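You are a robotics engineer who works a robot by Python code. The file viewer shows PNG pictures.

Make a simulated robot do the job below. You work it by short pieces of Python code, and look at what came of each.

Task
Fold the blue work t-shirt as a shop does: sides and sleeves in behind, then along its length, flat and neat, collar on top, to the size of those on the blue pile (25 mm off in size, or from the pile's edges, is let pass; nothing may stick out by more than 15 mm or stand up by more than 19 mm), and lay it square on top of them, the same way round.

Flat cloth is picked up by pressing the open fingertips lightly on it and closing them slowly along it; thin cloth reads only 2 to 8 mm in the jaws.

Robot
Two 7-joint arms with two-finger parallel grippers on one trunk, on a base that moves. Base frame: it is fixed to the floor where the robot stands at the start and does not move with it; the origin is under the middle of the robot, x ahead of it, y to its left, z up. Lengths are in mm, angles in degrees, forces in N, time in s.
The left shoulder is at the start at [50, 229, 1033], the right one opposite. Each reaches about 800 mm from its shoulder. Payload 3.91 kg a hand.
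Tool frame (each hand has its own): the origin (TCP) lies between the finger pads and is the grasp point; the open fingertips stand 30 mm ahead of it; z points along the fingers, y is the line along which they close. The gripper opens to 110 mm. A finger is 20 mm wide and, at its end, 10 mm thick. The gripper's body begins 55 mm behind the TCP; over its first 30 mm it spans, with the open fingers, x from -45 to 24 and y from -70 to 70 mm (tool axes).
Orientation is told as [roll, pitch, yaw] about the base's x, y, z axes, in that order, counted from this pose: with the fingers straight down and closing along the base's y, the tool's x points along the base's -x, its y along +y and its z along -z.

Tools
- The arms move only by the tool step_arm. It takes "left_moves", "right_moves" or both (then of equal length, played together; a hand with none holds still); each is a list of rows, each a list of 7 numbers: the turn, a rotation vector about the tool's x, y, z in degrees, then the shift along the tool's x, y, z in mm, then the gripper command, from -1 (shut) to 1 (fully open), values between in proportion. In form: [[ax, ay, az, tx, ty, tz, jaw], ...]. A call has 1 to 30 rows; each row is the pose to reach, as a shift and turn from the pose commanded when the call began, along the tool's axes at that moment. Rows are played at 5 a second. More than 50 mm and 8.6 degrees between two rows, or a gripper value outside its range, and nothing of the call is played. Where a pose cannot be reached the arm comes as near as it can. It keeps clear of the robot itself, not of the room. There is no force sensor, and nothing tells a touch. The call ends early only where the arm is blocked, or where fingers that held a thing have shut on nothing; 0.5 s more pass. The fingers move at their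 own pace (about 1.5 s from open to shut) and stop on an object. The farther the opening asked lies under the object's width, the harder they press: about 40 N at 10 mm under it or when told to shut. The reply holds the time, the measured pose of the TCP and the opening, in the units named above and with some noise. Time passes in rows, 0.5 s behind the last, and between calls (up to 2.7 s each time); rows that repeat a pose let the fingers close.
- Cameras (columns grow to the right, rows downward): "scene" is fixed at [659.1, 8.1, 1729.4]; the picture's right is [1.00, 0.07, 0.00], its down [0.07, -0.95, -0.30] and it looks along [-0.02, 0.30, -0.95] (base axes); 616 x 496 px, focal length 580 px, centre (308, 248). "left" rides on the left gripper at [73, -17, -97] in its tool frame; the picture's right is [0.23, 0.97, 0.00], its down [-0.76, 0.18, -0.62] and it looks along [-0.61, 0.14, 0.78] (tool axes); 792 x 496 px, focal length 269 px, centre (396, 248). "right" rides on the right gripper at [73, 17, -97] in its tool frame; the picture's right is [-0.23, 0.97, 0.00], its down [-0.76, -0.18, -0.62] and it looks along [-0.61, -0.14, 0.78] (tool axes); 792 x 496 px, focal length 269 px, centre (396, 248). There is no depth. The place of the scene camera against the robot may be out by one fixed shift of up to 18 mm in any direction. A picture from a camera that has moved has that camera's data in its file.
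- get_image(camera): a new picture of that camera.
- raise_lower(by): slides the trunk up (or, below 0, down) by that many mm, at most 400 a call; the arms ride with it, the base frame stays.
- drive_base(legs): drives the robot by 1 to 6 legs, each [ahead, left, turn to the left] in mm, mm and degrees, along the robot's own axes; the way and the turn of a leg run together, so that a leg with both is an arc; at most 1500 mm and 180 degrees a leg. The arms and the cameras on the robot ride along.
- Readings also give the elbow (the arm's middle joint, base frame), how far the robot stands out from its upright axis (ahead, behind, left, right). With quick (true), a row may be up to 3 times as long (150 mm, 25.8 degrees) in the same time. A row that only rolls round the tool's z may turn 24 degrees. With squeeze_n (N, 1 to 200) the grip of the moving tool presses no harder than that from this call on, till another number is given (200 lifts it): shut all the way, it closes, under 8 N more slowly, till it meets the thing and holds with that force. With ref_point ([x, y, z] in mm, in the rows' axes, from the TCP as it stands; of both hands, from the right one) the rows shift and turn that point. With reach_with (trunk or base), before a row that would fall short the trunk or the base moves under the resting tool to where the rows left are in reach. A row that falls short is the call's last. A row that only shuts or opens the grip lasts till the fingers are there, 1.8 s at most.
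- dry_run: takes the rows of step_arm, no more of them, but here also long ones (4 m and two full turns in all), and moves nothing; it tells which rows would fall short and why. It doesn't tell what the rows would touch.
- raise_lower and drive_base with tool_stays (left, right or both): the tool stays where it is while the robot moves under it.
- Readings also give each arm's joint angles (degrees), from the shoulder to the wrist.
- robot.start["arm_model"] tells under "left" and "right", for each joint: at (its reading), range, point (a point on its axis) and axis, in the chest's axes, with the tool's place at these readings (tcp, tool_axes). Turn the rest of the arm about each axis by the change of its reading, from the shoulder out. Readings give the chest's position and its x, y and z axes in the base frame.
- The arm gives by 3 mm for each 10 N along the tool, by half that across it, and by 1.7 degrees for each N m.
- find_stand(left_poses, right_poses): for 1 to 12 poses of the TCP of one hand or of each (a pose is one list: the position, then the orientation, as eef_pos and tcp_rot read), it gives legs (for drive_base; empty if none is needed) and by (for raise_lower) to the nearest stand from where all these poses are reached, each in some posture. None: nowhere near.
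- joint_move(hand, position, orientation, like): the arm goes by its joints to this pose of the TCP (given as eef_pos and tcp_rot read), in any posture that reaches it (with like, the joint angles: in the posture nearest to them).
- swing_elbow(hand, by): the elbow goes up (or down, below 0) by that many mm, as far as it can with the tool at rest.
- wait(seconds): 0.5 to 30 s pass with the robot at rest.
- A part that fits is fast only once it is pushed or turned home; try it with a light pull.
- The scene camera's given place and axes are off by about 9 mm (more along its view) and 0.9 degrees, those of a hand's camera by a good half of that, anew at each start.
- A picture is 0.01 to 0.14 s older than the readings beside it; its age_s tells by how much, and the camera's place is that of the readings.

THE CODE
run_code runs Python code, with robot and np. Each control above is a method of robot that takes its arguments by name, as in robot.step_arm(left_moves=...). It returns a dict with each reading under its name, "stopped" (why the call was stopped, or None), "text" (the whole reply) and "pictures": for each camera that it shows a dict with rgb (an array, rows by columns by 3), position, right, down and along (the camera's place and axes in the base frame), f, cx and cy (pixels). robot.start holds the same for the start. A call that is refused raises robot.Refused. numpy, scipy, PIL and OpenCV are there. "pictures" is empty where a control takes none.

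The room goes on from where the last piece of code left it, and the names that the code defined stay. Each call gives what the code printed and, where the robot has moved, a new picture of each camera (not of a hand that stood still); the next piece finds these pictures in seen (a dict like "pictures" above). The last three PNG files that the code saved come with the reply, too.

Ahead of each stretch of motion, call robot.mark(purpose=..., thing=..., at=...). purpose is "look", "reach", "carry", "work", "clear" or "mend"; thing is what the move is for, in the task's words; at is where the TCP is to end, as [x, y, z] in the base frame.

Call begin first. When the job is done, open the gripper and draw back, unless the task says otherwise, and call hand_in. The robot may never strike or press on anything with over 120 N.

Request:
begin()

```text
The code runs in /workdir/runs/start0.
t: 0.0
left_eef_pos: [340.5, 235.0, 1099.6]
left_tcp_rot: [0.3, 0.1, -0.3]
left_width: 110.0
left_joint angles: [-12.3, 137.1, 42.3, 108.8, 140.4, -92.8, 43.1]
left_elbow: [115.1, 429.9, 1261.0]
right_eef_pos: [453.7, -55.2, 1143.3]
right_tcp_rot: [0.2, 0.1, 0.0]
right_width: 110.0
right_joint angles: [142.9, 9.4, -119.6, 66.4, -36.3, 98.4, -133.2]
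right_elbow: [244.1, -261.9, 1273.9]
trunk travel left (down, up): [-253.0, 250.0]
robot x, y, heading: [2.3, 0.1, -0.2]
stands out: [500.0, 300.0, 510.0, 340.0]
chest position: [-0.1, 0.0, 1033.1]
chest axes: [[1.0, 0.0, 0.0], [0.0, 1.0, 0.0], [0.0, 0.0, 1.0]]
at 0 s; pictures: scene, right, left
```

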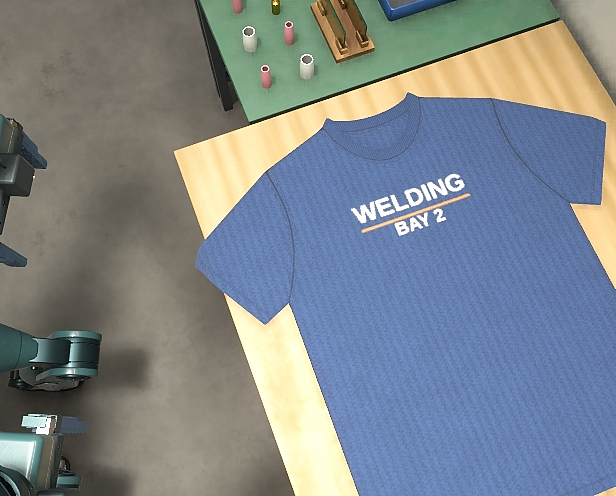

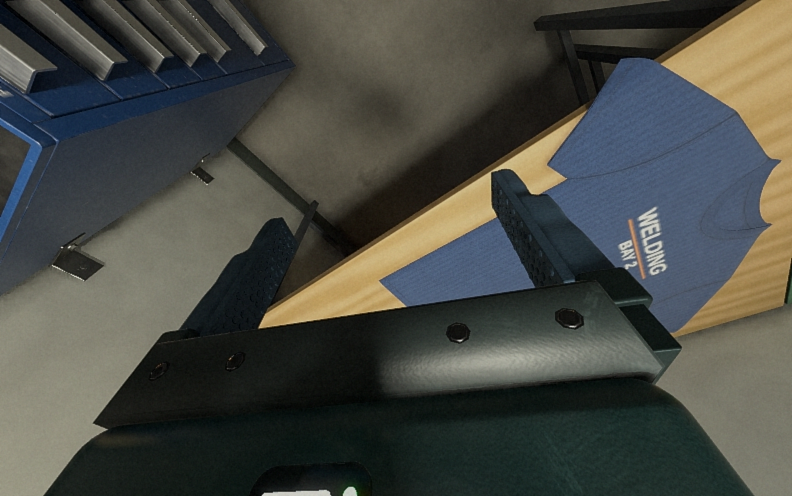

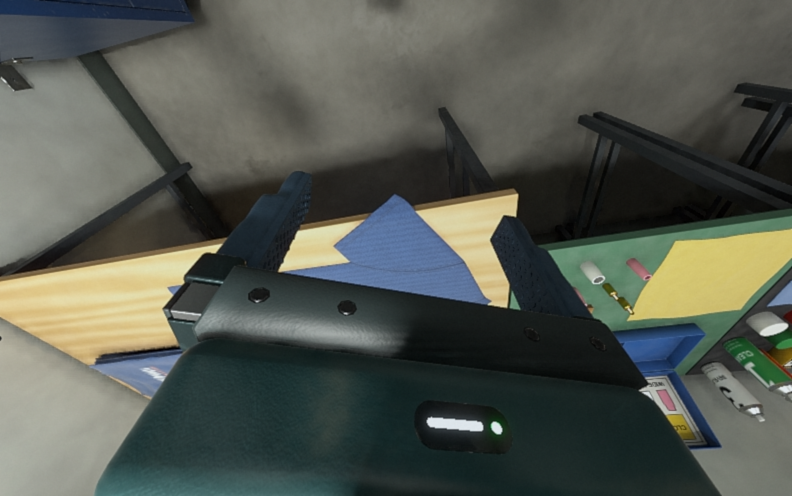

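```python
import json, os
from PIL import Image
s=robot.start
print(s.keys())
for k,v in s.items():
    if k not in('pictures','text'): print(k,v)
for c,p in s['pictures'].items():
    print(c,{k:(v if k!='rgb' else v.shape) for k,v in p.items()})
    im=Image.fromarray(p['rgb']); im=im.resize((im.width*2,im.height*2),Image.LANCZOS); im.save(f's_{c}.png')
print(os.getcwd())
```

```text
dict_keys(['stopped', 'text', 't', 'left_eef_pos', 'left_tcp_rot', 'left_width', 'left_joint angles', 'left_elbow', 'right_eef_pos', 'right_tcp_rot', 'right_width', 'right_joint angles', 'right_elbow', 'trunk travel left (down, up)', 'robot x, y, heading', 'stands out', 'chest position', 'chest axes', 'pictures', 'arm_model'])
stopped None
t 0.0
left_eef_pos [340.5, 235.0, 1099.6]
left_tcp_rot [0.3, 0.1, -0.3]
left_width 110.0
left_joint angles [-12.3, 137.1, 42.3, 108.8, 140.4, -92.8, 43.1]
left_elbow [115.1, 429.9, 1261.0]
right_eef_pos [453.7, -55.2, 1143.3]
right_tcp_rot [0.2, 0.1, 0.0]
right_width 110.0
right_joint angles [142.9, 9.4, -119.6, 66.4, -36.3, 98.4, -133.2]
right_elbow [244.1, -261.9, 1273.9]
trunk travel left (down, up) [-253.0, 250.0]
robot x, y, heading [2.3, 0.1, -0.2]
stands out [500.0, 300.0, 510.0, 340.0]
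chest position [-0.1, 0.0, 1033.1]
chest axes [[1.0, 0.0, 0.0], [0.0, 1.0, 0.0], [0.0, 0.0, 1.0]]
arm_model {'left': {'at': [-12.3, 137.07, 42.32, 108.79, 140.36, -92.8, 43.1], 'range': [[-66.0, 170.0], [-23.0, 147.0], [-147.0, 147.0], [2.0, 144.0], [-164.0, 164.0], [-115.0, 115.0], [-172.0, 172.0]], 'point': [[50.0, 164.6, 0.0], [50.0, 229.0, 0.0], [64.5, 292.3, 66.5], [114.8, 430.3, 227.6], [192.7, 374.2, 247.3], [340.9, 234.2, 256.4], [340.8, 234.5, 201.4]], 'axis': [[0.0, -1.0, 0.0], [0.977, 0.0, -0.2131], [-0.156, -0.6811, -0.7153], [0.5504, 0.5414, -0.6356], [-0.7262, 0.686, -0.0446], [-0.6866, -0.727, -0.0023], [0.0015, -0.0046, 1.0]], 'slides': [False, False, False, False, False, False, False], 'tcp': [340.6, 235.1, 66.4], 'tool_axes': [[-1.0, 0.0045, 0.0015], [0.0045, 1.0, 0.0046], [-0.0015, 0.0046, -1.0]]}, 'right': {'at': [142.95, 9.37, -119.57, 66.43, -36.28, 98.35, -133.2], 'range': [[-66.0, 170.0], [-23.0, 147.0], [-147.0, 147.0], [2.0, 144.0], [-164.0, 164.0], [-115.0, 115.0], [-172.0, 172.0]], 'point': [[50.0, -164.6, 0.0], [50.0, -229.0, 0.0], [105.3, -244.1, 73.2], [243.9, -262.3, 240.4], [315.9, -202.9, 270.3], [454.0, -55.8, 300.1], [453.9, -55.6, 245.1]], 'axis': [[0.0, -1.0, 0.0], [0.7981, 0.0, -0.6025], [0.5945, -0.1629, 0.7874], [-0.6457, 0.4869, 0.5882], [0.677, 0.7214, 0.146], [-0.7296, 0.6839, 0.0035], [-0.0021, 0.0029, -1.0]], 'slides': [False, False, False, False, False, False, False], 'tcp': [453.6, -55.2, 110.1], 'tool_axes': [[-1.0, -0.0009, 0.0021], [-0.0009, 1.0, 0.0029], [-0.0021, 0.0029, -1.0]]}}
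scene {'position': array([ 659.1,    8.1, 1729.4]), 'right': array([0.9976, 0.0691, 0.    ]), 'down': array([ 0.066 , -0.9521, -0.2985]), 'along': array([-0.0206,  0.2978, -0.9544]), 'f': 580.2, 'cx': 308.0, 'cy': 248.0, 'age_s': 0.097, 'rgb': (496, 616, 3)}
right {'position': array([ 381. ,  -38.7, 1240.9]), 'right': array([0.226 , 0.9741, 0.0035]), 'down': array([ 0.7627, -0.1792,  0.6215]), 'along': array([ 0.606 , -0.1378, -0.7834]), 'f': 269.1, 'cx': 396.0, 'cy': 248.0, 'age_s': 0.112, 'rgb': (496, 792, 3)}
left {'position': array([ 268.2,  218.1, 1196.8]), 'right': array([-0.2231,  0.9748,  0.0054]), 'down': array([0.7627, 0.171 , 0.6237]), 'along': array([ 0.607 ,  0.1434, -0.7817]), 'f': 269.1, 'cx': 396.0, 'cy': 248.0, 'age_s': 0.117, 'rgb': (496, 792, 3)}
/workdir/runs/start0
at 0 s; pictures: s_scene.png, s_right.png, s_left.png
```

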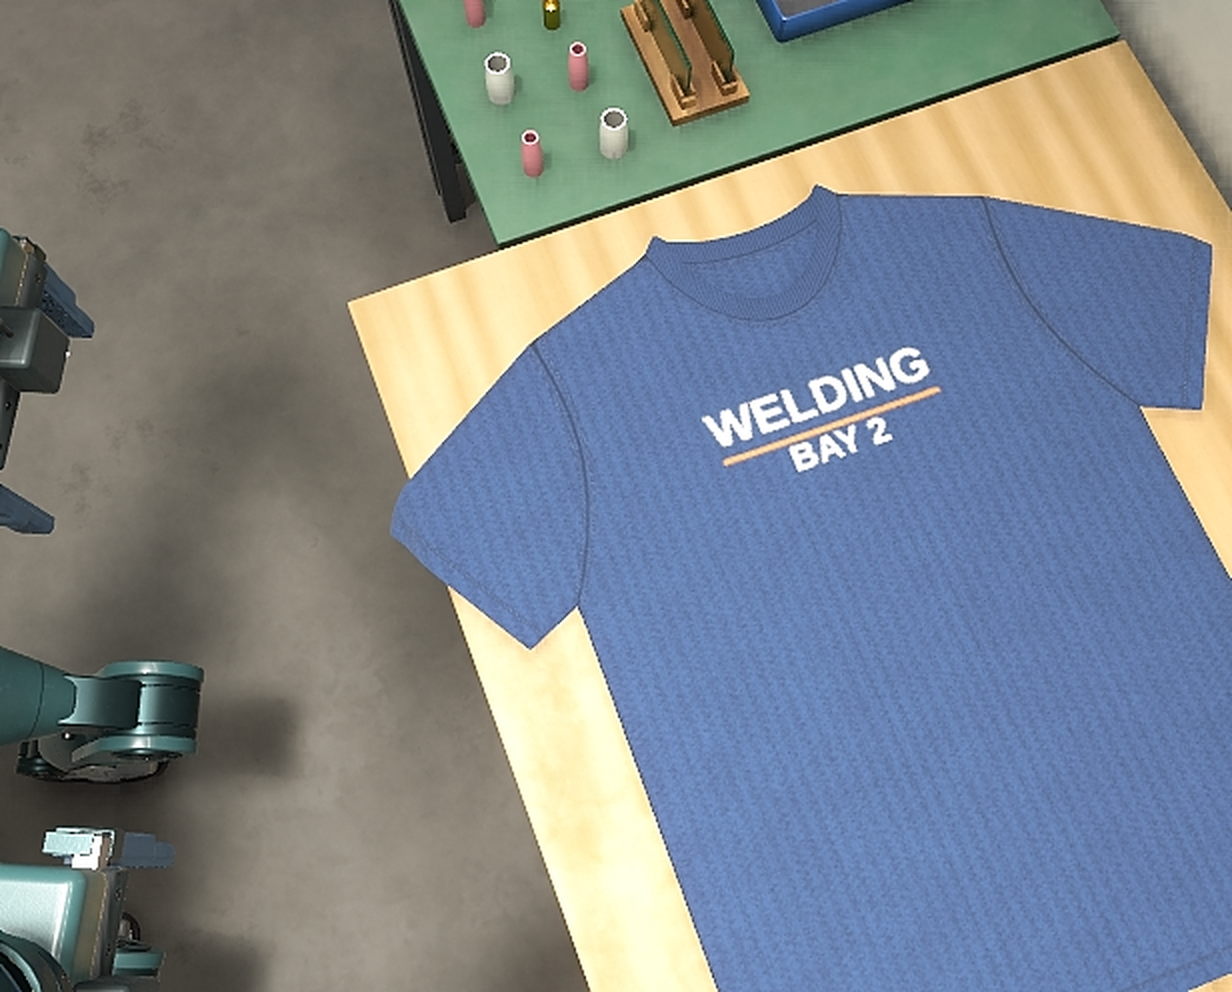

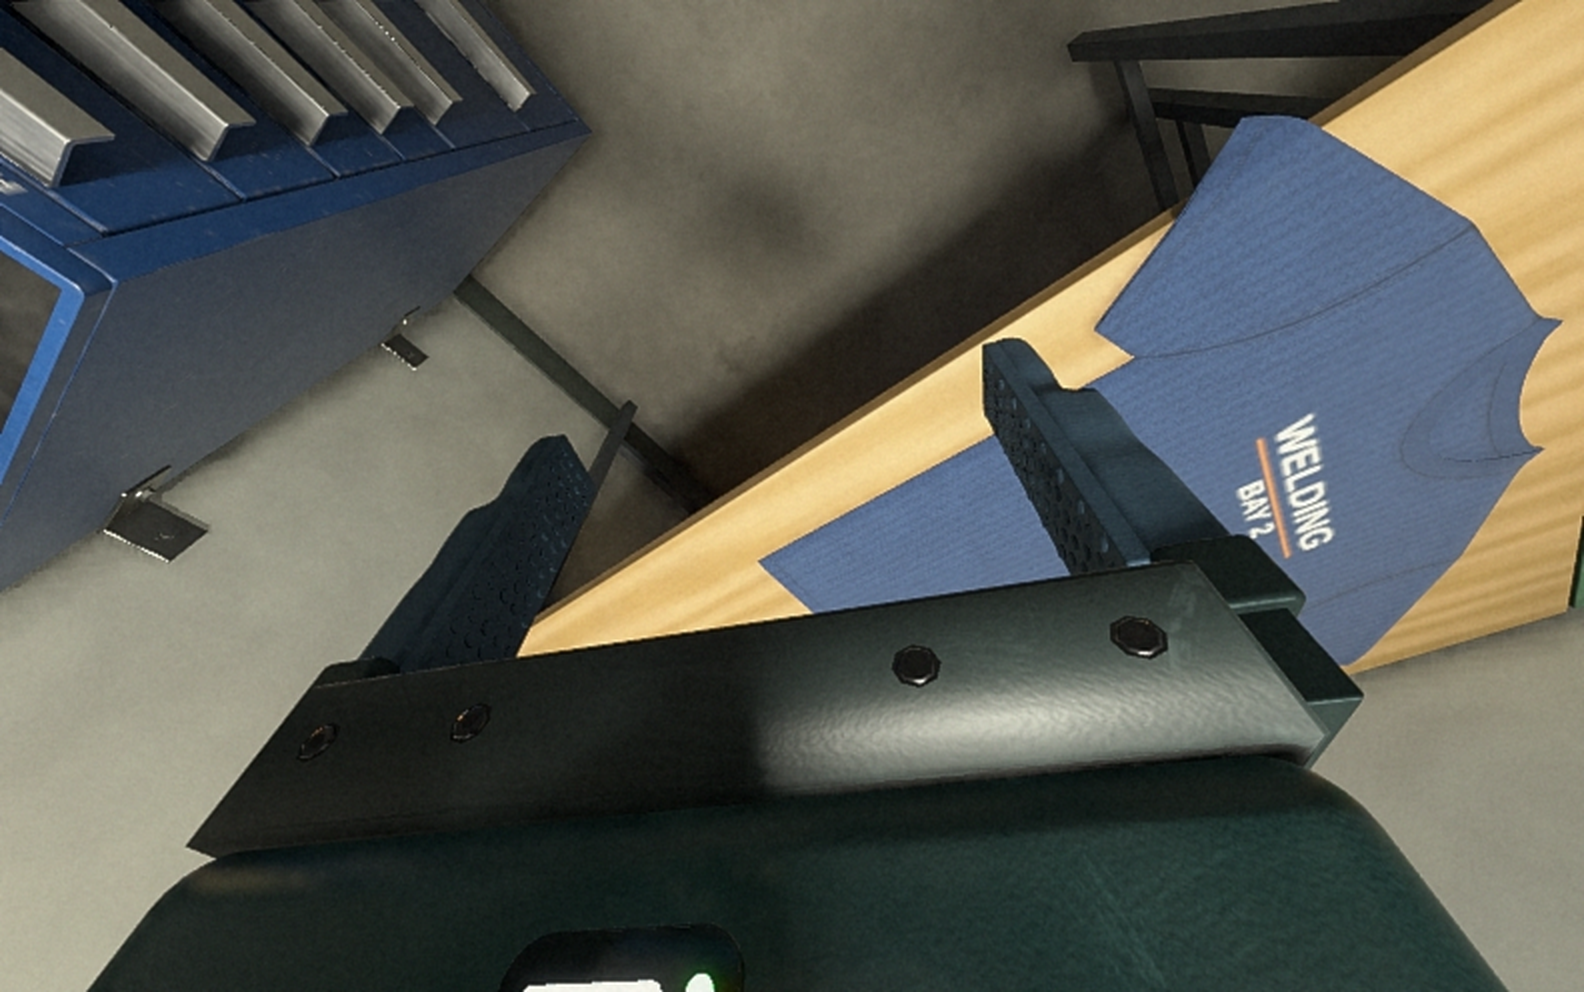

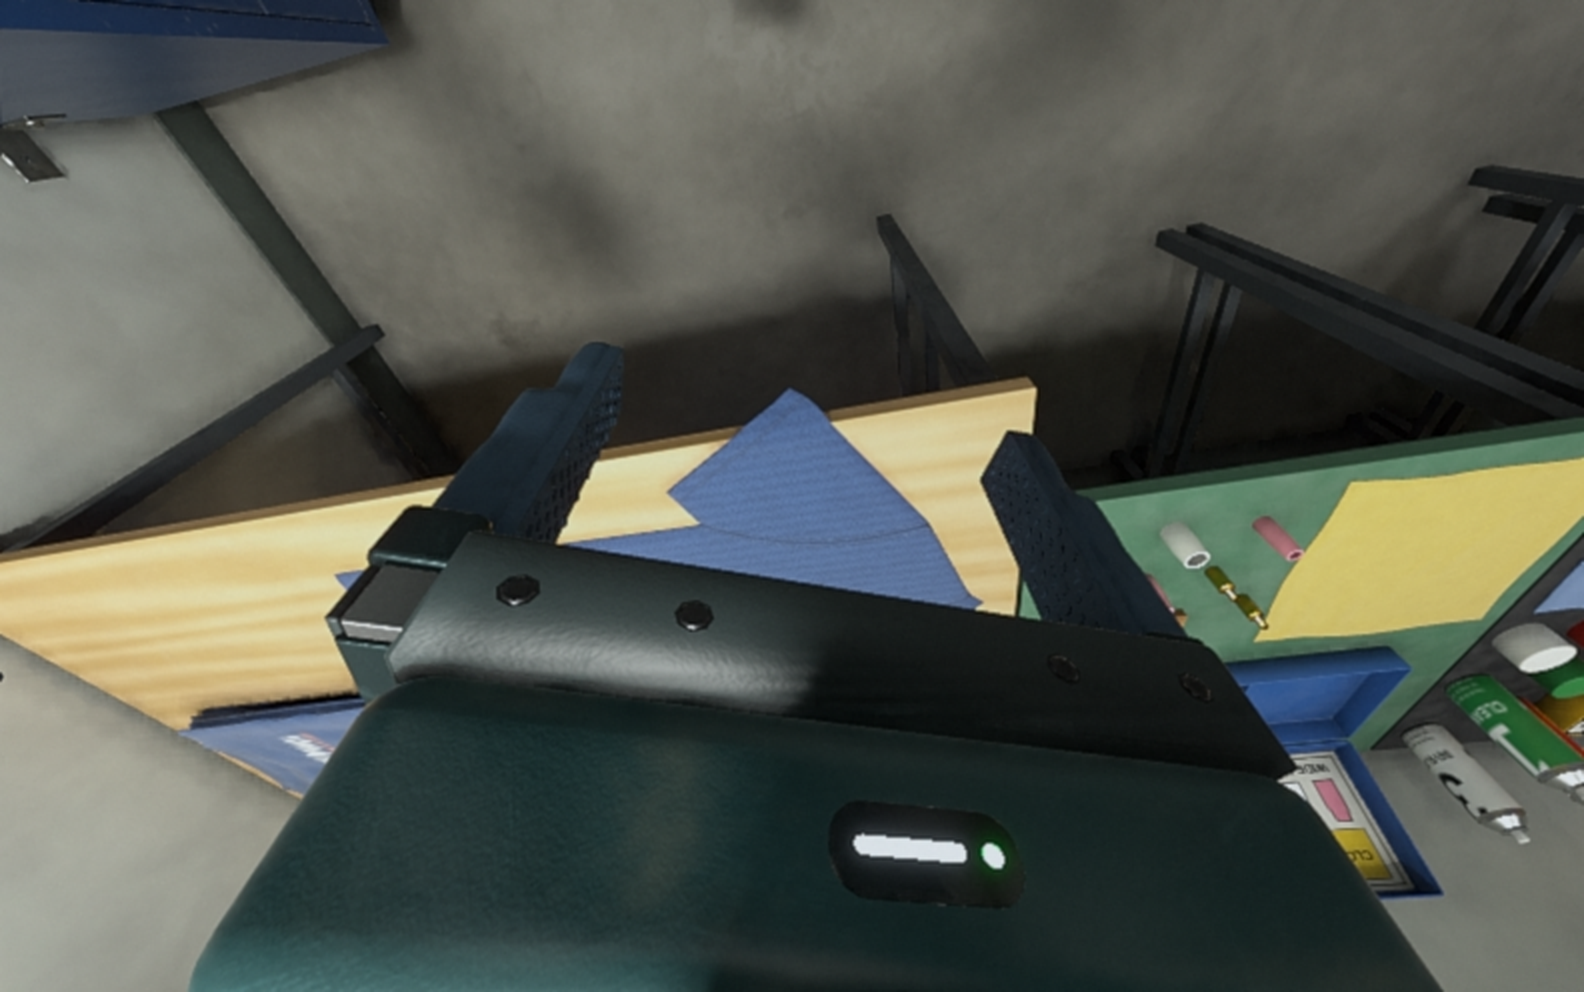

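```python
P0=s['pictures']
def ray(p,u,v):
    d=np.array(p['along'])+np.array(p['right'])*(u-p['cx'])/p['f']+np.array(p['down'])*(v-p['cy'])/p['f']
    return np.array(p['position'],float), d/np.linalg.norm(d)
def tri(obs):
    A=np.zeros((3,3));b=np.zeros(3);rs=[]
    for p,u,v in obs:
        o,d=ray(p,u,v);M=np.eye(3)-np.outer(d,d);A+=M;b+=M@o;rs.append((o,M))
    x=np.linalg.solve(A,b)
    return x,[round(float(np.linalg.norm(M@(x-o))),1) for o,M in rs]
def onz(p,u,v,z):
    o,d=ray(p,u,v);return o+d*(z-o[2])/d[2]
def proj(p,X):
    d=np.array(X,float)-p['position'];z=d@p['along']
    return np.array([p['cx']+p['f']*(d@p['right'])/z,p['cy']+p['f']*(d@p['down'])/z])
np.set_printoptions(precision=1,suppress=True)
pts={'slv_low':dict(scene=(531,649),right=(1095,329),left=(668,492)),
'armpit':dict(scene=(579,606),right=(1133,358),left=(700,524)),
'tcorner':dict(scene=(349,302),left=(1035,388)),
'colL':dict(scene=(653,237),right=(1562,320),left=(983,603)),
'colR':dict(scene=(818,185),right=(1543,450)),
'shseam':dict(scene=(534,343),right=(1471,221),left=(928,522)),
'hem':dict(right=(759,562),left=(335,574)),
'tfar':dict(scene=(1126,41),right=(1568,610))}
for k,o in pts.items():
    print(k,*tri([(P0[c],u/2,v/2) for c,(u,v) in o.items()]))
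```

```text
slv_low [588.2 168.  814.6] [9.4, 9.9, 10.2]
armpit [622.4 203.  813.5] [7.2, 10.0, 8.4]
tcorner [405.1 434.9 846.4] [3.5, 3.5]
colL [661.4 522.2 823.9] [9.5, 8.7, 5.8]
colR [803.1 583.3 828.6] [7.6, 7.6]
shseam [565.7 418.4 821.3] [7.1, 8.4, 2.7]
hem [ 828.8 -185.1  772.3] [5.0, 5.0]
tfar [1085.8  761.3  823.7] [5.7, 5.7]
at 0 s; pictures: none, as the robot has not moved
```

```python
import cv2
def ortho(p,z,x0,x1,y0,y1,sc=1.0,ang=0,org=(0,0)):
    # image right = +u (ahead), up = +v (left)
    us=np.arange(x0,x1,1/sc);vs=np.arange(y1,y0,-1/sc)
    U,V=np.meshgrid(us,vs);c,sn=np.cos(np.radians(ang)),np.sin(np.radians(ang))
    X=org[0]+c*U-sn*V;Y=org[1]+sn*U+c*V
    D=np.stack([X,Y,np.full_like(X,z)],-1)-p['position']
    zz=D@p['along'];zz=np.where(zz>1,zz,1e-3)
    mu=(p['cx']+p['f']*(D@p['right'])/zz).astype('f4');mv=(p['cy']+p['f']*(D@p['down'])/zz).astype('f4')
    return cv2.remap(p['rgb'],mu,mv,cv2.INTER_CUBIC,borderValue=(0,0,0))
def grid(im,x0,x1,y0,y1,sc,step=100):
    im=np.ascontiguousarray(im)
    ov=im.copy()
    for x in range(int(np.ceil(x0/step))*step,int(x1),step):
        cv2.line(ov,(int((x-x0)*sc),0),(int((x-x0)*sc),im.shape[0]),(255,255,0),1)
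    for y in range(int(np.ceil(y0/step))*step,int(y1),step):
        cv2.line(ov,(0,int((y1-y)*sc)),(im.shape[1],int((y1-y)*sc)),(255,255,0),1)
    im=cv2.addWeighted(ov,.35,im,.65,0)
    for x in range(int(np.ceil(x0/step))*step,int(x1),step):
        cv2.putText(im,str(x),(int((x-x0)*sc)+2,12),0,.4,(255,0,0),1)
    for y in range(int(np.ceil(y0/step))*step,int(y1),step):
        cv2.putText(im,str(y),(2,int((y1-y)*sc)-2),0,.4,(255,0,0),1)
    return im
for c in P0:
    B=(200,1900,-1100,900)
    Image.fromarray(grid(ortho(P0[c],820,*B,sc=.55),*B,.55)).save(f'o_{c}.png')
S=P0['scene']
for k,(u,v) in dict(tc=(349,302),te=(590,991),tfar=(1126,41),tfar2=(1231,207),slvtip=(391,530),slvlow=(531,649),arm=(579,606),side=(718,991),colL=(653,237),colR=(818,185),sh1=(534,343),sh2=(985,197),tip2=(1212,244),low2=(1202,409),arm2=(1141,407),side2=(1231,578),hemA=(1190,991),hemB=(1231,977)).items():
    print(k,onz(S,u/2,v/2,820))
```

```text
tc [396.5 451.6 820. ]
te [646.7 -84.3 820. ]
tfar [1084.8  769.9  820. ]
tfar2 [1167.2  598.7  820. ]
slvtip [458.8 250.3 820. ]
slvlow [581.3 161.1 820. ]
arm [616.4 198.1 820. ]
side [739.2 -77.9 820. ]
colL [655.5 533.1 820. ]
colR [799.9 595.7 820. ]
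sh1 [559.9 424.  820. ]
sh2 [948.9 593.8 820. ]
tip2 [1147.2  560.2  820. ]
low2 [1125.7  402.4  820. ]
arm2 [1074.7  400.6  820. ]
side2 [1137.1  257.1  820. ]
hemA [1080.3  -54.2  820. ]
hemB [1110.8  -42.7  820. ]
at 0 s; pictures: o_scene.png, o_right.png, o_left.png
```

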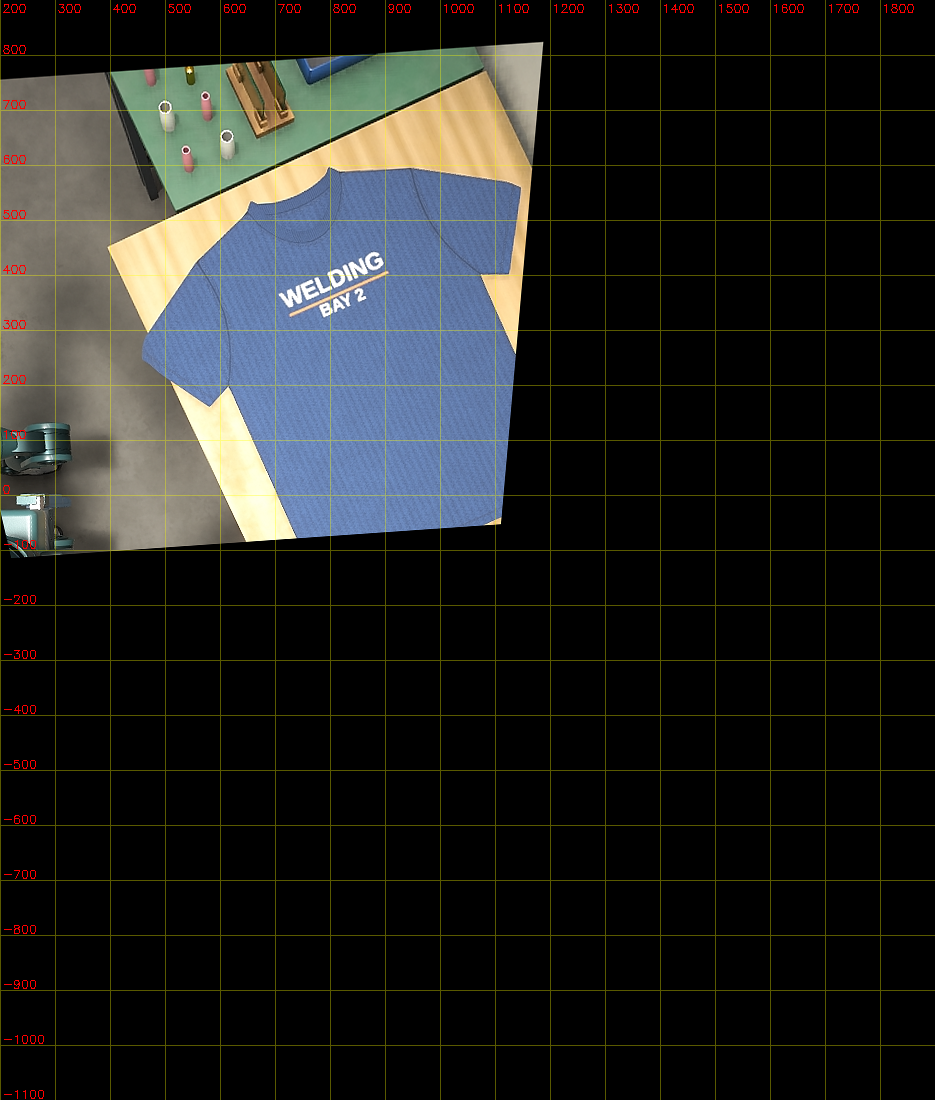

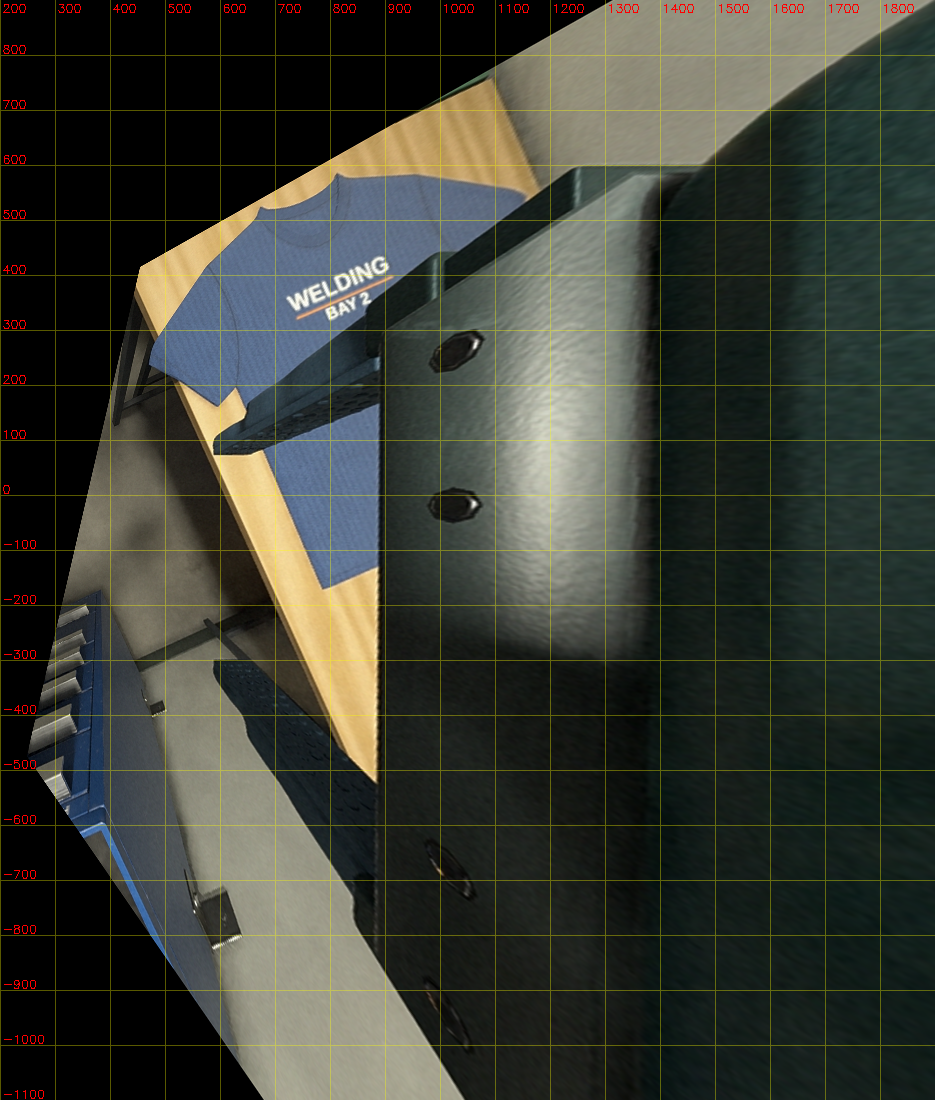

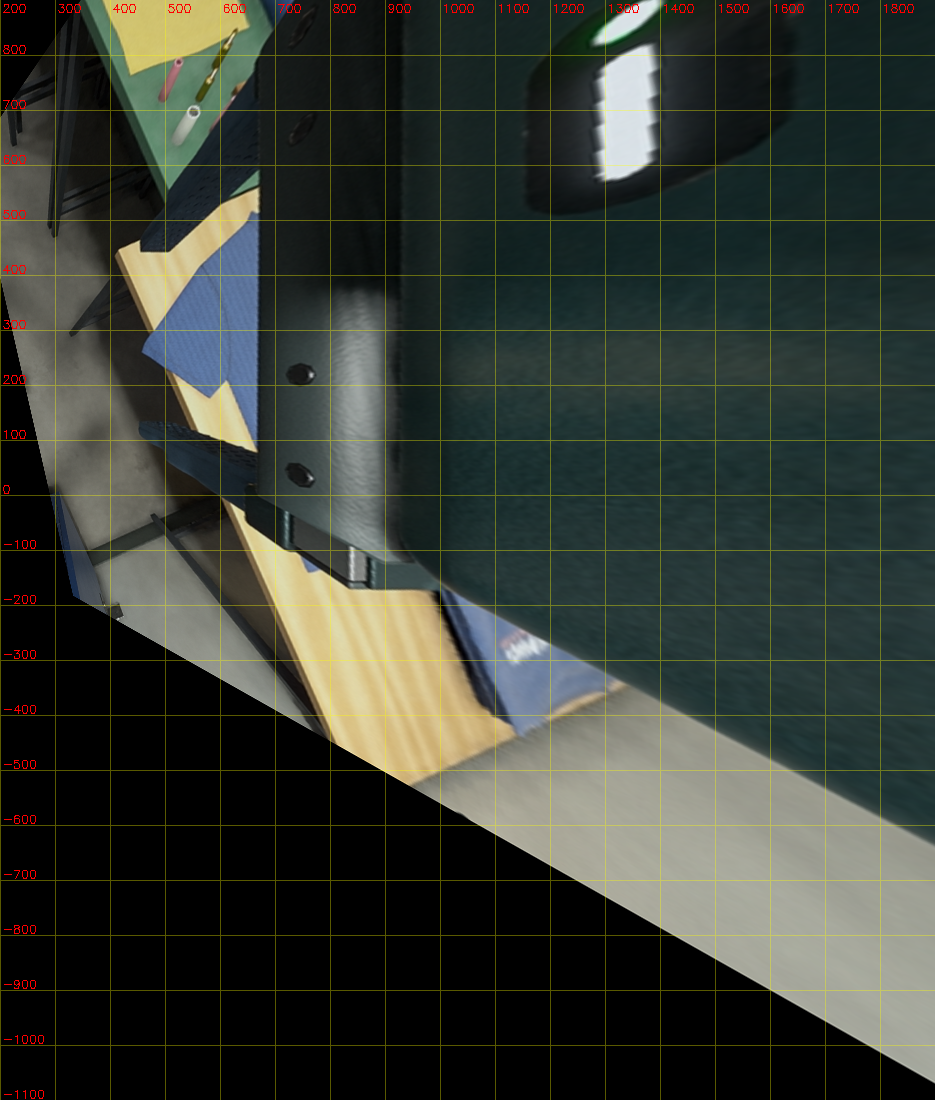

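```python
ANG=25.0; ORG=np.array([396.5,451.6])
def T2B(p):
    c,sn=np.cos(np.radians(ANG)),np.sin(np.radians(ANG));p=np.array(p,float);q=p.copy()
    q[...,0]=ORG[0]+c*p[...,0]-sn*p[...,1];q[...,1]=ORG[1]+sn*p[...,0]+c*p[...,1];return q
def B2T(p):
    c,sn=np.cos(np.radians(ANG)),np.sin(np.radians(ANG));p=np.array(p,float);q=p.copy()
    dx=p[...,0]-ORG[0];dy=p[...,1]-ORG[1]
    q[...,0]=c*dx+sn*dy;q[...,1]=-sn*dx+c*dy;return q
pts={'cab corner':dict(right=(590,130),left=(388,41)),
'cab/wall skirting':dict(right=(468,277),left=(195,103)),
'bracket':dict(right=(418,368),left=(62,178)),
'foot right':dict(right=(632,403),left=(378,327)),
'foot left':dict(right=(1072,47),left=(884,217))}
for k,o in pts.items():
    x,e=tri([(P0[c],u/2,v/2) for c,(u,v) in o.items()]);print(k,x,B2T(x),e)
R0=P0['right'];L0=P0['left']
print('floor',[B2T(onz(R0,u/2,v/2,0)) for u,v in [(590,130),(468,277),(632,403),(1072,47),(490,0)]])
print('floorL',[B2T(onz(L0,u/2,v/2,0)) for u,v in [(388,41),(195,103),(378,327),(884,217),(1160,240),(440,470)]])
print('robot',B2T([0,0,0]))
for k,(u,v) in dict(tc=(349,302),te=(590,991),tfar=(1126,41),tfar2=(1231,207),slvtip=(391,530),slvlow=(531,649),arm=(579,606),side=(718,991),colL=(653,237),colR=(818,185),sh1=(534,343),sh2=(985,197),tip2=(1212,244),low2=(1202,409),arm2=(1141,407),side2=(1231,578),hemA=(1190,991),hemB=(1231,977)).items():
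    print(k,B2T(onz(S,u/2,v/2,820)))
Image.fromarray(L0['rgb'][320:420,70:210]).resize((1120,800),Image.BICUBIC).save('a.png')
Image.fromarray(S['rgb'][300:496,0:200]).resize((1000,980),Image.BICUBIC).save('b.png')
```

```text
cab corner [ 381.4 -409.3   71.1] [-377.5 -773.8   71.1] [2.2, 2.2]
cab/wall skirting [ 577.6 -865.4  -73.5] [ -392.5 -1270.2   -73.5] [5.9, 5.9]
bracket [ 694.8 -958.1  131.3] [ -325.4 -1403.7   131.3] [4.5, 4.5]
foot right [ 953.6 -607.8  -34.1] [   57.2 -1195.6   -34.1] [9.2, 9.2]
foot left [463.1 464.5 -24.7] [ 65.8 -16.5 -24.7] [3.2, 3.2]
floor [array([-384.6, -794.3,    0. ]), array([ -377.3, -1223.8,     0. ]), array([   58.9, -1177.1,     0. ]), array([ 63.4, -24.5,   0. ]), array([-607. , -781.4,    0. ])]
floorL [array([-390.2, -812.8,    0. ]), array([ -387.8, -1205.8,     0. ]), array([   40.6, -1164.5,     0. ]), array([ 56.9, -19.4,   0. ]), array([220.5, 534.8,   0. ]), array([  426. , -1269.9,     0. ])]
robot [-550.2 -241.7    0. ]
tc [ -0.  -0. 820.]
te [   0.2 -591.4  820. ]
tfar [758.3  -2.4 820. ]
tfar2 [ 760.6 -192.4  820. ]
slvtip [ -28.6 -208.8  820. ]
slvlow [  44.8 -341.4  820. ]
arm [  92.2 -322.7  820. ]
side [  86.8 -624.7  820. ]
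colL [269.2 -35.6 820. ]
colR [426.5 -39.9 820. ]
sh1 [136.4 -94.1 820. ]
sh2 [ 560.7 -104.6  820. ]
tip2 [ 726.2 -218.8  820. ]
low2 [ 640.1 -352.8  820. ]
arm2 [ 593.1 -332.8  820. ]
side2 [ 589.1 -489.2  820. ]
hemA [ 406.  -747.4  820. ]
hemB [ 438.4 -749.9  820. ]
at 0 s; pictures: a.png, b.png
```

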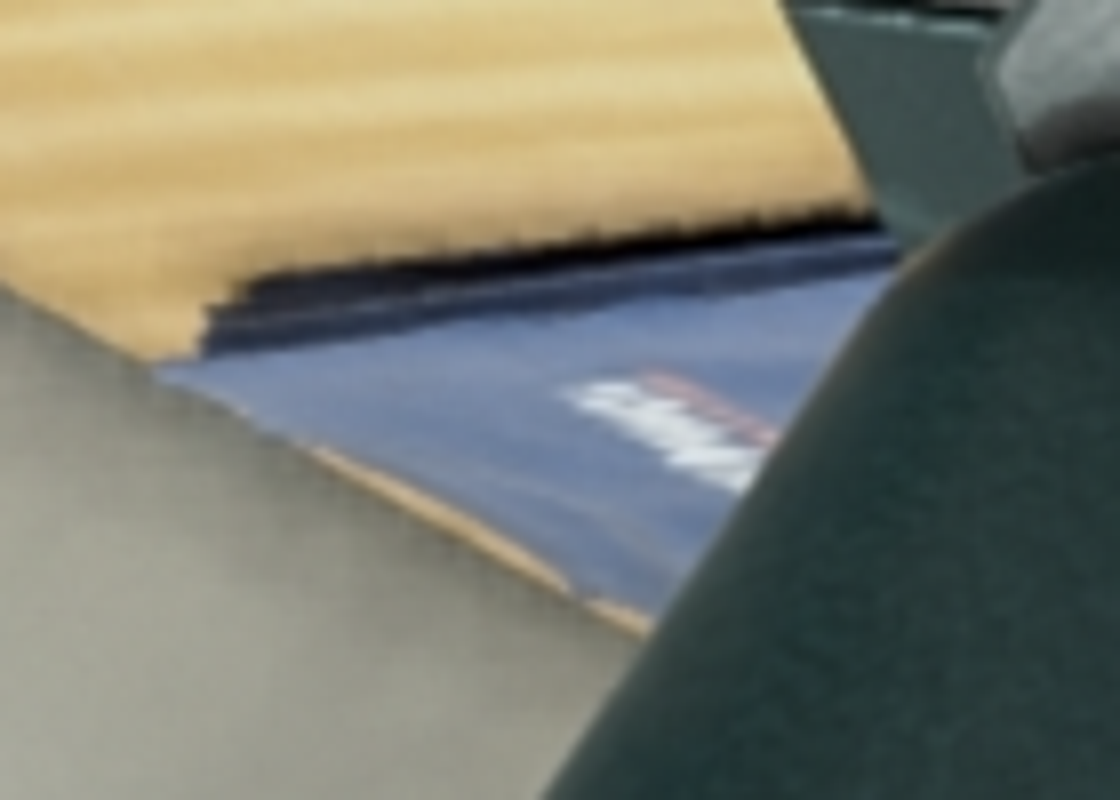

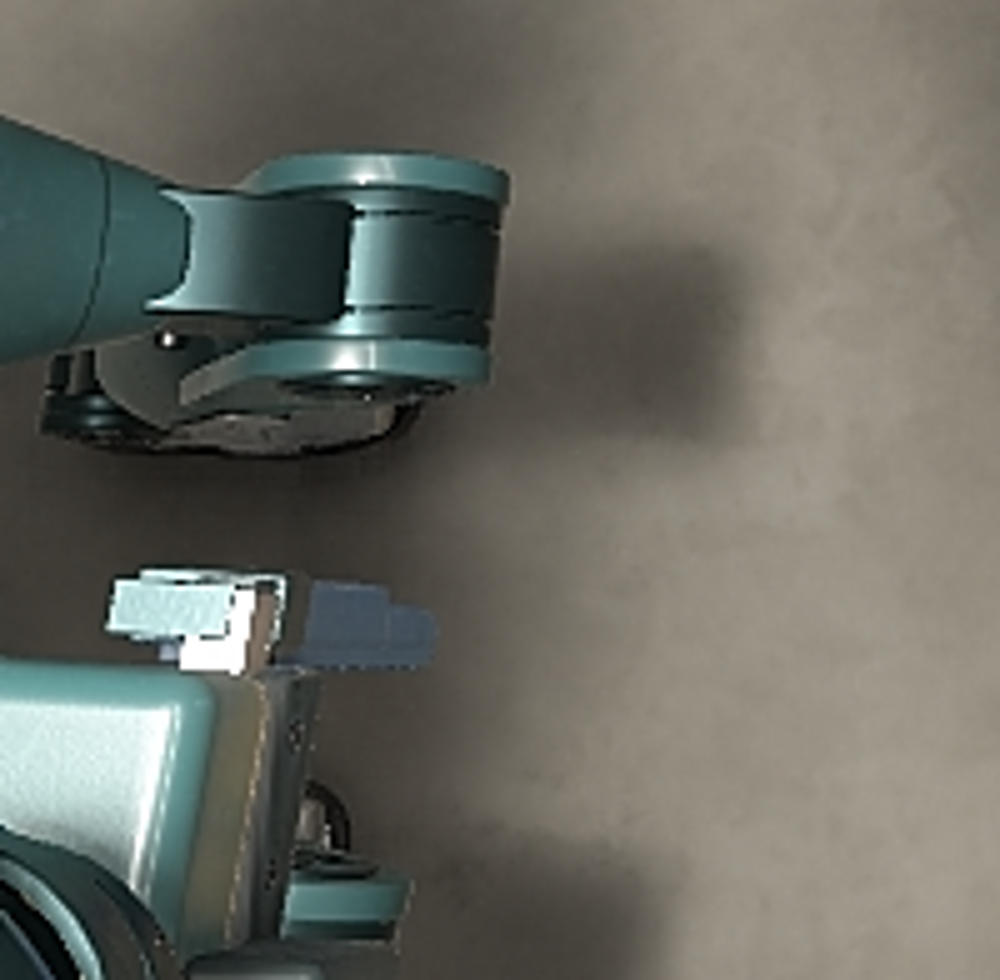

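```python
from scipy.spatial.transform import Rotation as Rot, Slerp
RD=np.diag([-1.,1,-1])
def rpy2R(r): return Rot.from_euler('xyz',r,degrees=True).as_matrix()@RD
def R2rpy(R): return Rot.from_matrix(R@RD.T).as_euler('xyz',degrees=True)
print(rpy2R(s['left_tcp_rot']).T.round(4).tolist())
def rel(p0,R0_,p,R,jaw):
    return list(map(float,np.r_[Rot.from_matrix(R0_.T@R).as_rotvec(degrees=True),R0_.T@(np.array(p)-p0),jaw]))
p0=np.array(s['left_eef_pos']);Rl=rpy2R(s['left_tcp_rot'])
rows=[rel(p0,Rl,[340,100,800],RD,1)]+[rel(p0,Rl,[x,0,700],RD,1) for x in (340,300,260,230,200,170,140,110)]
print(robot.dry_run(left_moves=rows)['text'])
for uu in (480,560,640):
    r=robot.find_stand(left_poses=[list(T2B([uu,-75,850]))+[0,0,-65]],right_poses=[list(T2B([uu,-725,850]))+[0,0,115]])
    print(uu,r['text'])
# cabinet top height
for z in (700,800,900,1000): print(z,B2T(onz(R0,115/2,283/2,z)))
```

```text
[[-1.0, 0.0052, 0.0017], [0.0052, 1.0, 0.0052], [-0.0017, 0.0052, -1.0]]
left hand would fall short: row 1, 2, 3, 4, 5, 6, 7, 8, 9 (row 1: joint 1, 2 at its end (1 is at the shoulder); short by 25.0 mm and 0.0 degrees; no clear posture reaches the last pose from here; it does with the base -100.0 mm ahead and 0.0 to the left; with reach_with the robot looks for a place from which the rows are in reach)
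480 legs: [[450.0, 75.0, 0.0], [0.0, 0.0, 30.0]]
by: 0.0
560 legs: None
by: None
640 legs: None
by: None
700 [ -497.6 -1055.    700. ]
800 [-446.5 -940.9  800. ]
900 [-395.4 -826.8  900. ]
1000 [-344.3 -712.7 1000. ]
at 0 s; pictures: scene
```

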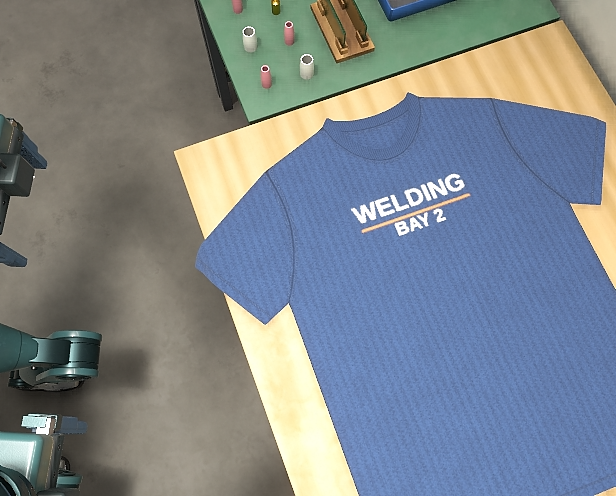

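```python
def stand_of(r,cur):
    if r['legs'] is None: return None
    x,y,h=cur
    for a,l,t in r['legs']:
        c,sn=np.cos(np.radians(h)),np.sin(np.radians(h));x+=c*a-sn*l;y+=sn*a+c*l;h+=t
    return B2T([x,y,0])[:2],round(h-ANG,1),r['by'],r['legs']
cur=s['robot x, y, heading']
for uu in (420,450,500,520,540):
    r=robot.find_stand(left_poses=[list(T2B([uu,-75,850]))+[0,0,-65]],right_poses=[list(T2B([uu,-725,850]))+[0,0,115]])
    print(uu,stand_of(r,cur))
def Rt(az,tilt,roll=0):
    # table frame: fingers lean 'tilt' from straight down toward azimuth az; roll about the fingers
    return Rot.from_euler('z',az+ANG,degrees=True).as_matrix()@Rot.from_euler('y',-tilt,degrees=True).as_matrix()@Rot.from_euler('z',roll,degrees=True).as_matrix()@RD
for tl in (0,30,45,60):
  for az in (-90,-45):
    for nm,(a,b) in dict(Lfar=([505,-1140,900],[285,-1140,900]),Lnear=([285,-1140,900],[505,-1140,900])).items():
        r=robot.find_stand(left_poses=[list(T2B(a))+list(R2rpy(Rt(az,tl)))],right_poses=[list(T2B(b))+list(R2rpy(Rt(az,tl)))])
        print(tl,az,nm,stand_of(r,cur))
```

```text
420 (array([-109. , -366.3]), 4.8, 0.0, [[450.0, 75.0, 0.0], [0.0, 0.0, 30.0]])
450 (array([-109. , -366.3]), 4.8, 0.0, [[450.0, 75.0, 0.0], [0.0, 0.0, 30.0]])
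500 None
520 None
540 None
0 -90 Lfar None
0 -90 Lnear None
0 -45 Lfar None
0 -45 Lnear None
30 -90 Lfar None
30 -90 Lnear None
30 -45 Lfar None
30 -45 Lnear None
45 -90 Lfar None
45 -90 Lnear None
45 -45 Lfar None
45 -45 Lnear None
60 -90 Lfar None
60 -90 Lnear None
60 -45 Lfar None
60 -45 Lnear None
at 0 s; pictures: scene
```

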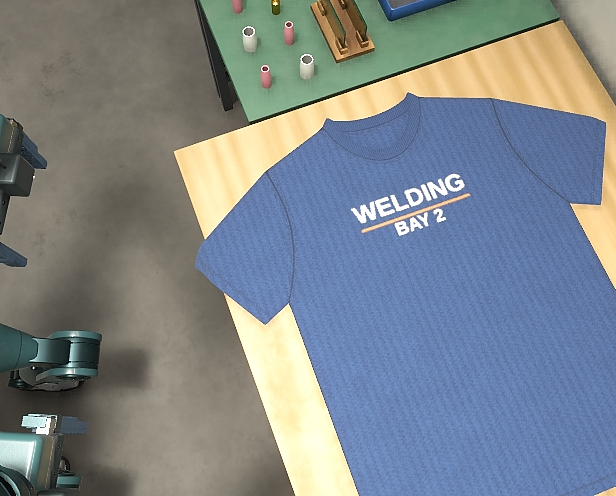

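```python
def leg_to(cur,tu,tv,th):
    x,y,h=cur;g=T2B([tu,tv,0]);d=g[:2]-[x,y];t=th+ANG-h
    a=np.radians(h+t/2);k=1 if abs(t)<1e-3 else np.radians(t/2)/np.sin(np.radians(t/2))
    return [float(k*(np.cos(a)*d[0]+np.sin(a)*d[1])),float(k*(-np.sin(a)*d[0]+np.cos(a)*d[1])),float(t)]
lg=leg_to(cur,-190,-400,0);print(lg)
robot.mark(purpose='reach',thing='blue work t-shirt',at=[float(x) for x in T2B([150,-165,1100])])
r=robot.drive_base(legs=[lg]);print(r['text']);last=r
print(B2T(r['robot x, y, heading']))
```

```text
[386.9012849313365, -76.10700727241985, 25.2]
t: 2.6
left_eef_pos: [599.9, 368.4, 1099.5]
left_tcp_rot: [0.3, 0.1, 25.0]
left_width: 110.0
left_joint angles: [-12.3, 137.1, 42.3, 108.8, 140.4, -92.8, 43.1]
left_elbow: [312.8, 449.1, 1261.1]
right_eef_pos: [826.0, 154.2, 1143.4]
right_tcp_rot: [0.2, 0.1, 25.3]
right_width: 110.0
right_joint angles: [142.9, 9.4, -119.6, 66.4, -36.3, 98.4, -133.2]
right_elbow: [724.9, -123.2, 1274.0]
trunk travel left (down, up): [-253.0, 250.0]
robot x, y, heading: [393.0, 10.9, 25.2]
stands out: [500.0, 300.0, 510.0, 340.0]
chest position: [392.0, 10.7, 1033.2]
chest axes: [[0.9046, 0.4262, 0.0003], [-0.4262, 0.9046, -0.0001], [-0.0003, 0.0, 1.0]]
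[-189.4 -397.9   25.2]
at 3 s; pictures: scene, right, left
```

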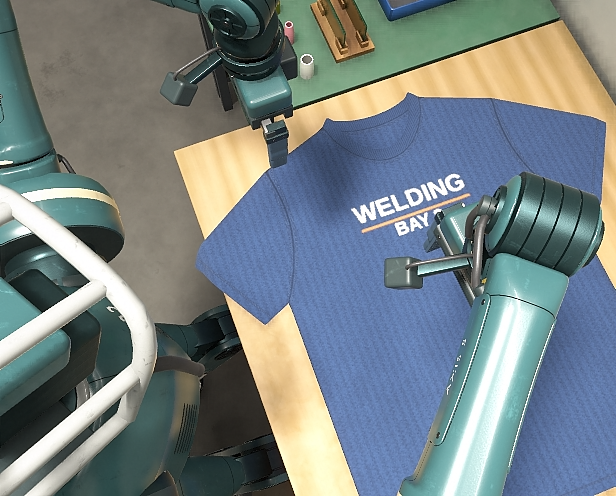

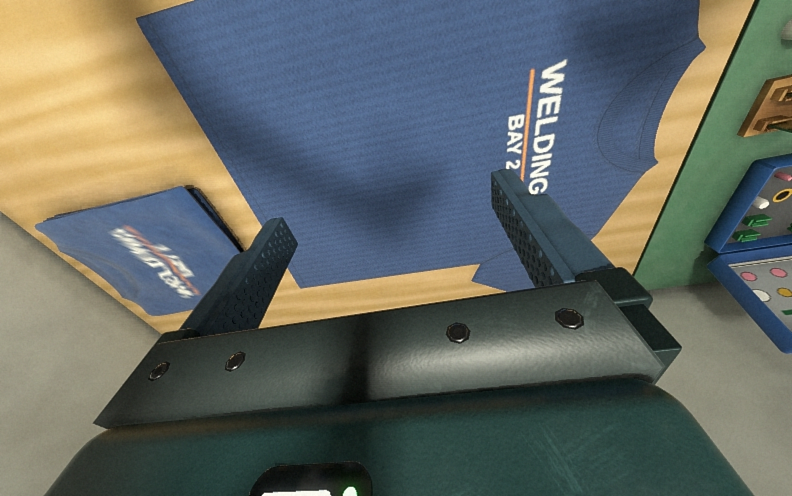

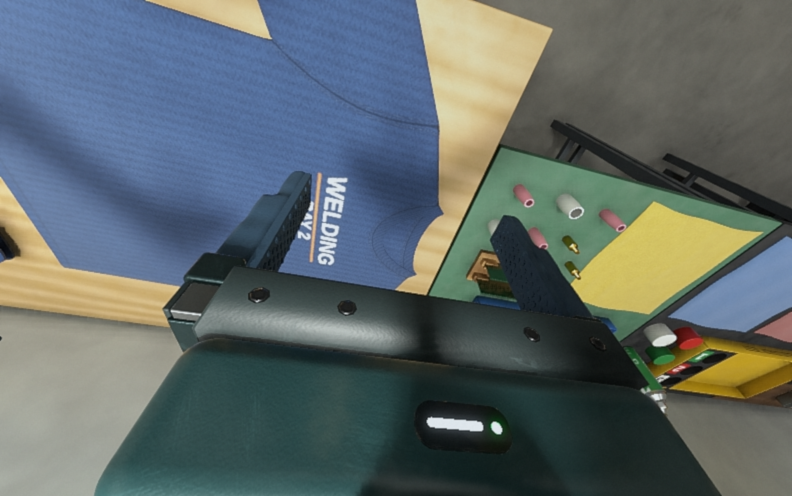

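```python
P1={k:dict(v) for k,v in seen.items()}
def zoom(p,x0,y0,x1,y1,k,fn):
    im=Image.fromarray(p['rgb'][y0:y1,x0:x1]).resize(((x1-x0)*k,(y1-y0)*k),Image.BICUBIC);im.save(fn)
zoom(P1['right'],0,0,792,496,2,'a.png');zoom(P1['left'],0,0,792,496,2,'b.png');zoom(P1['right'],20,160,280,340,5,'c.png')
for z in (800,900,1000): print(z,B2T(onz(P1['scene'],200,400,z)))
```

```text
800 [ -90.1 -412.1  800. ]
900 [ -75.  -422.9  900. ]
1000 [ -59.8 -433.8 1000. ]
at 3 s; pictures: a.png, b.png, c.png
```

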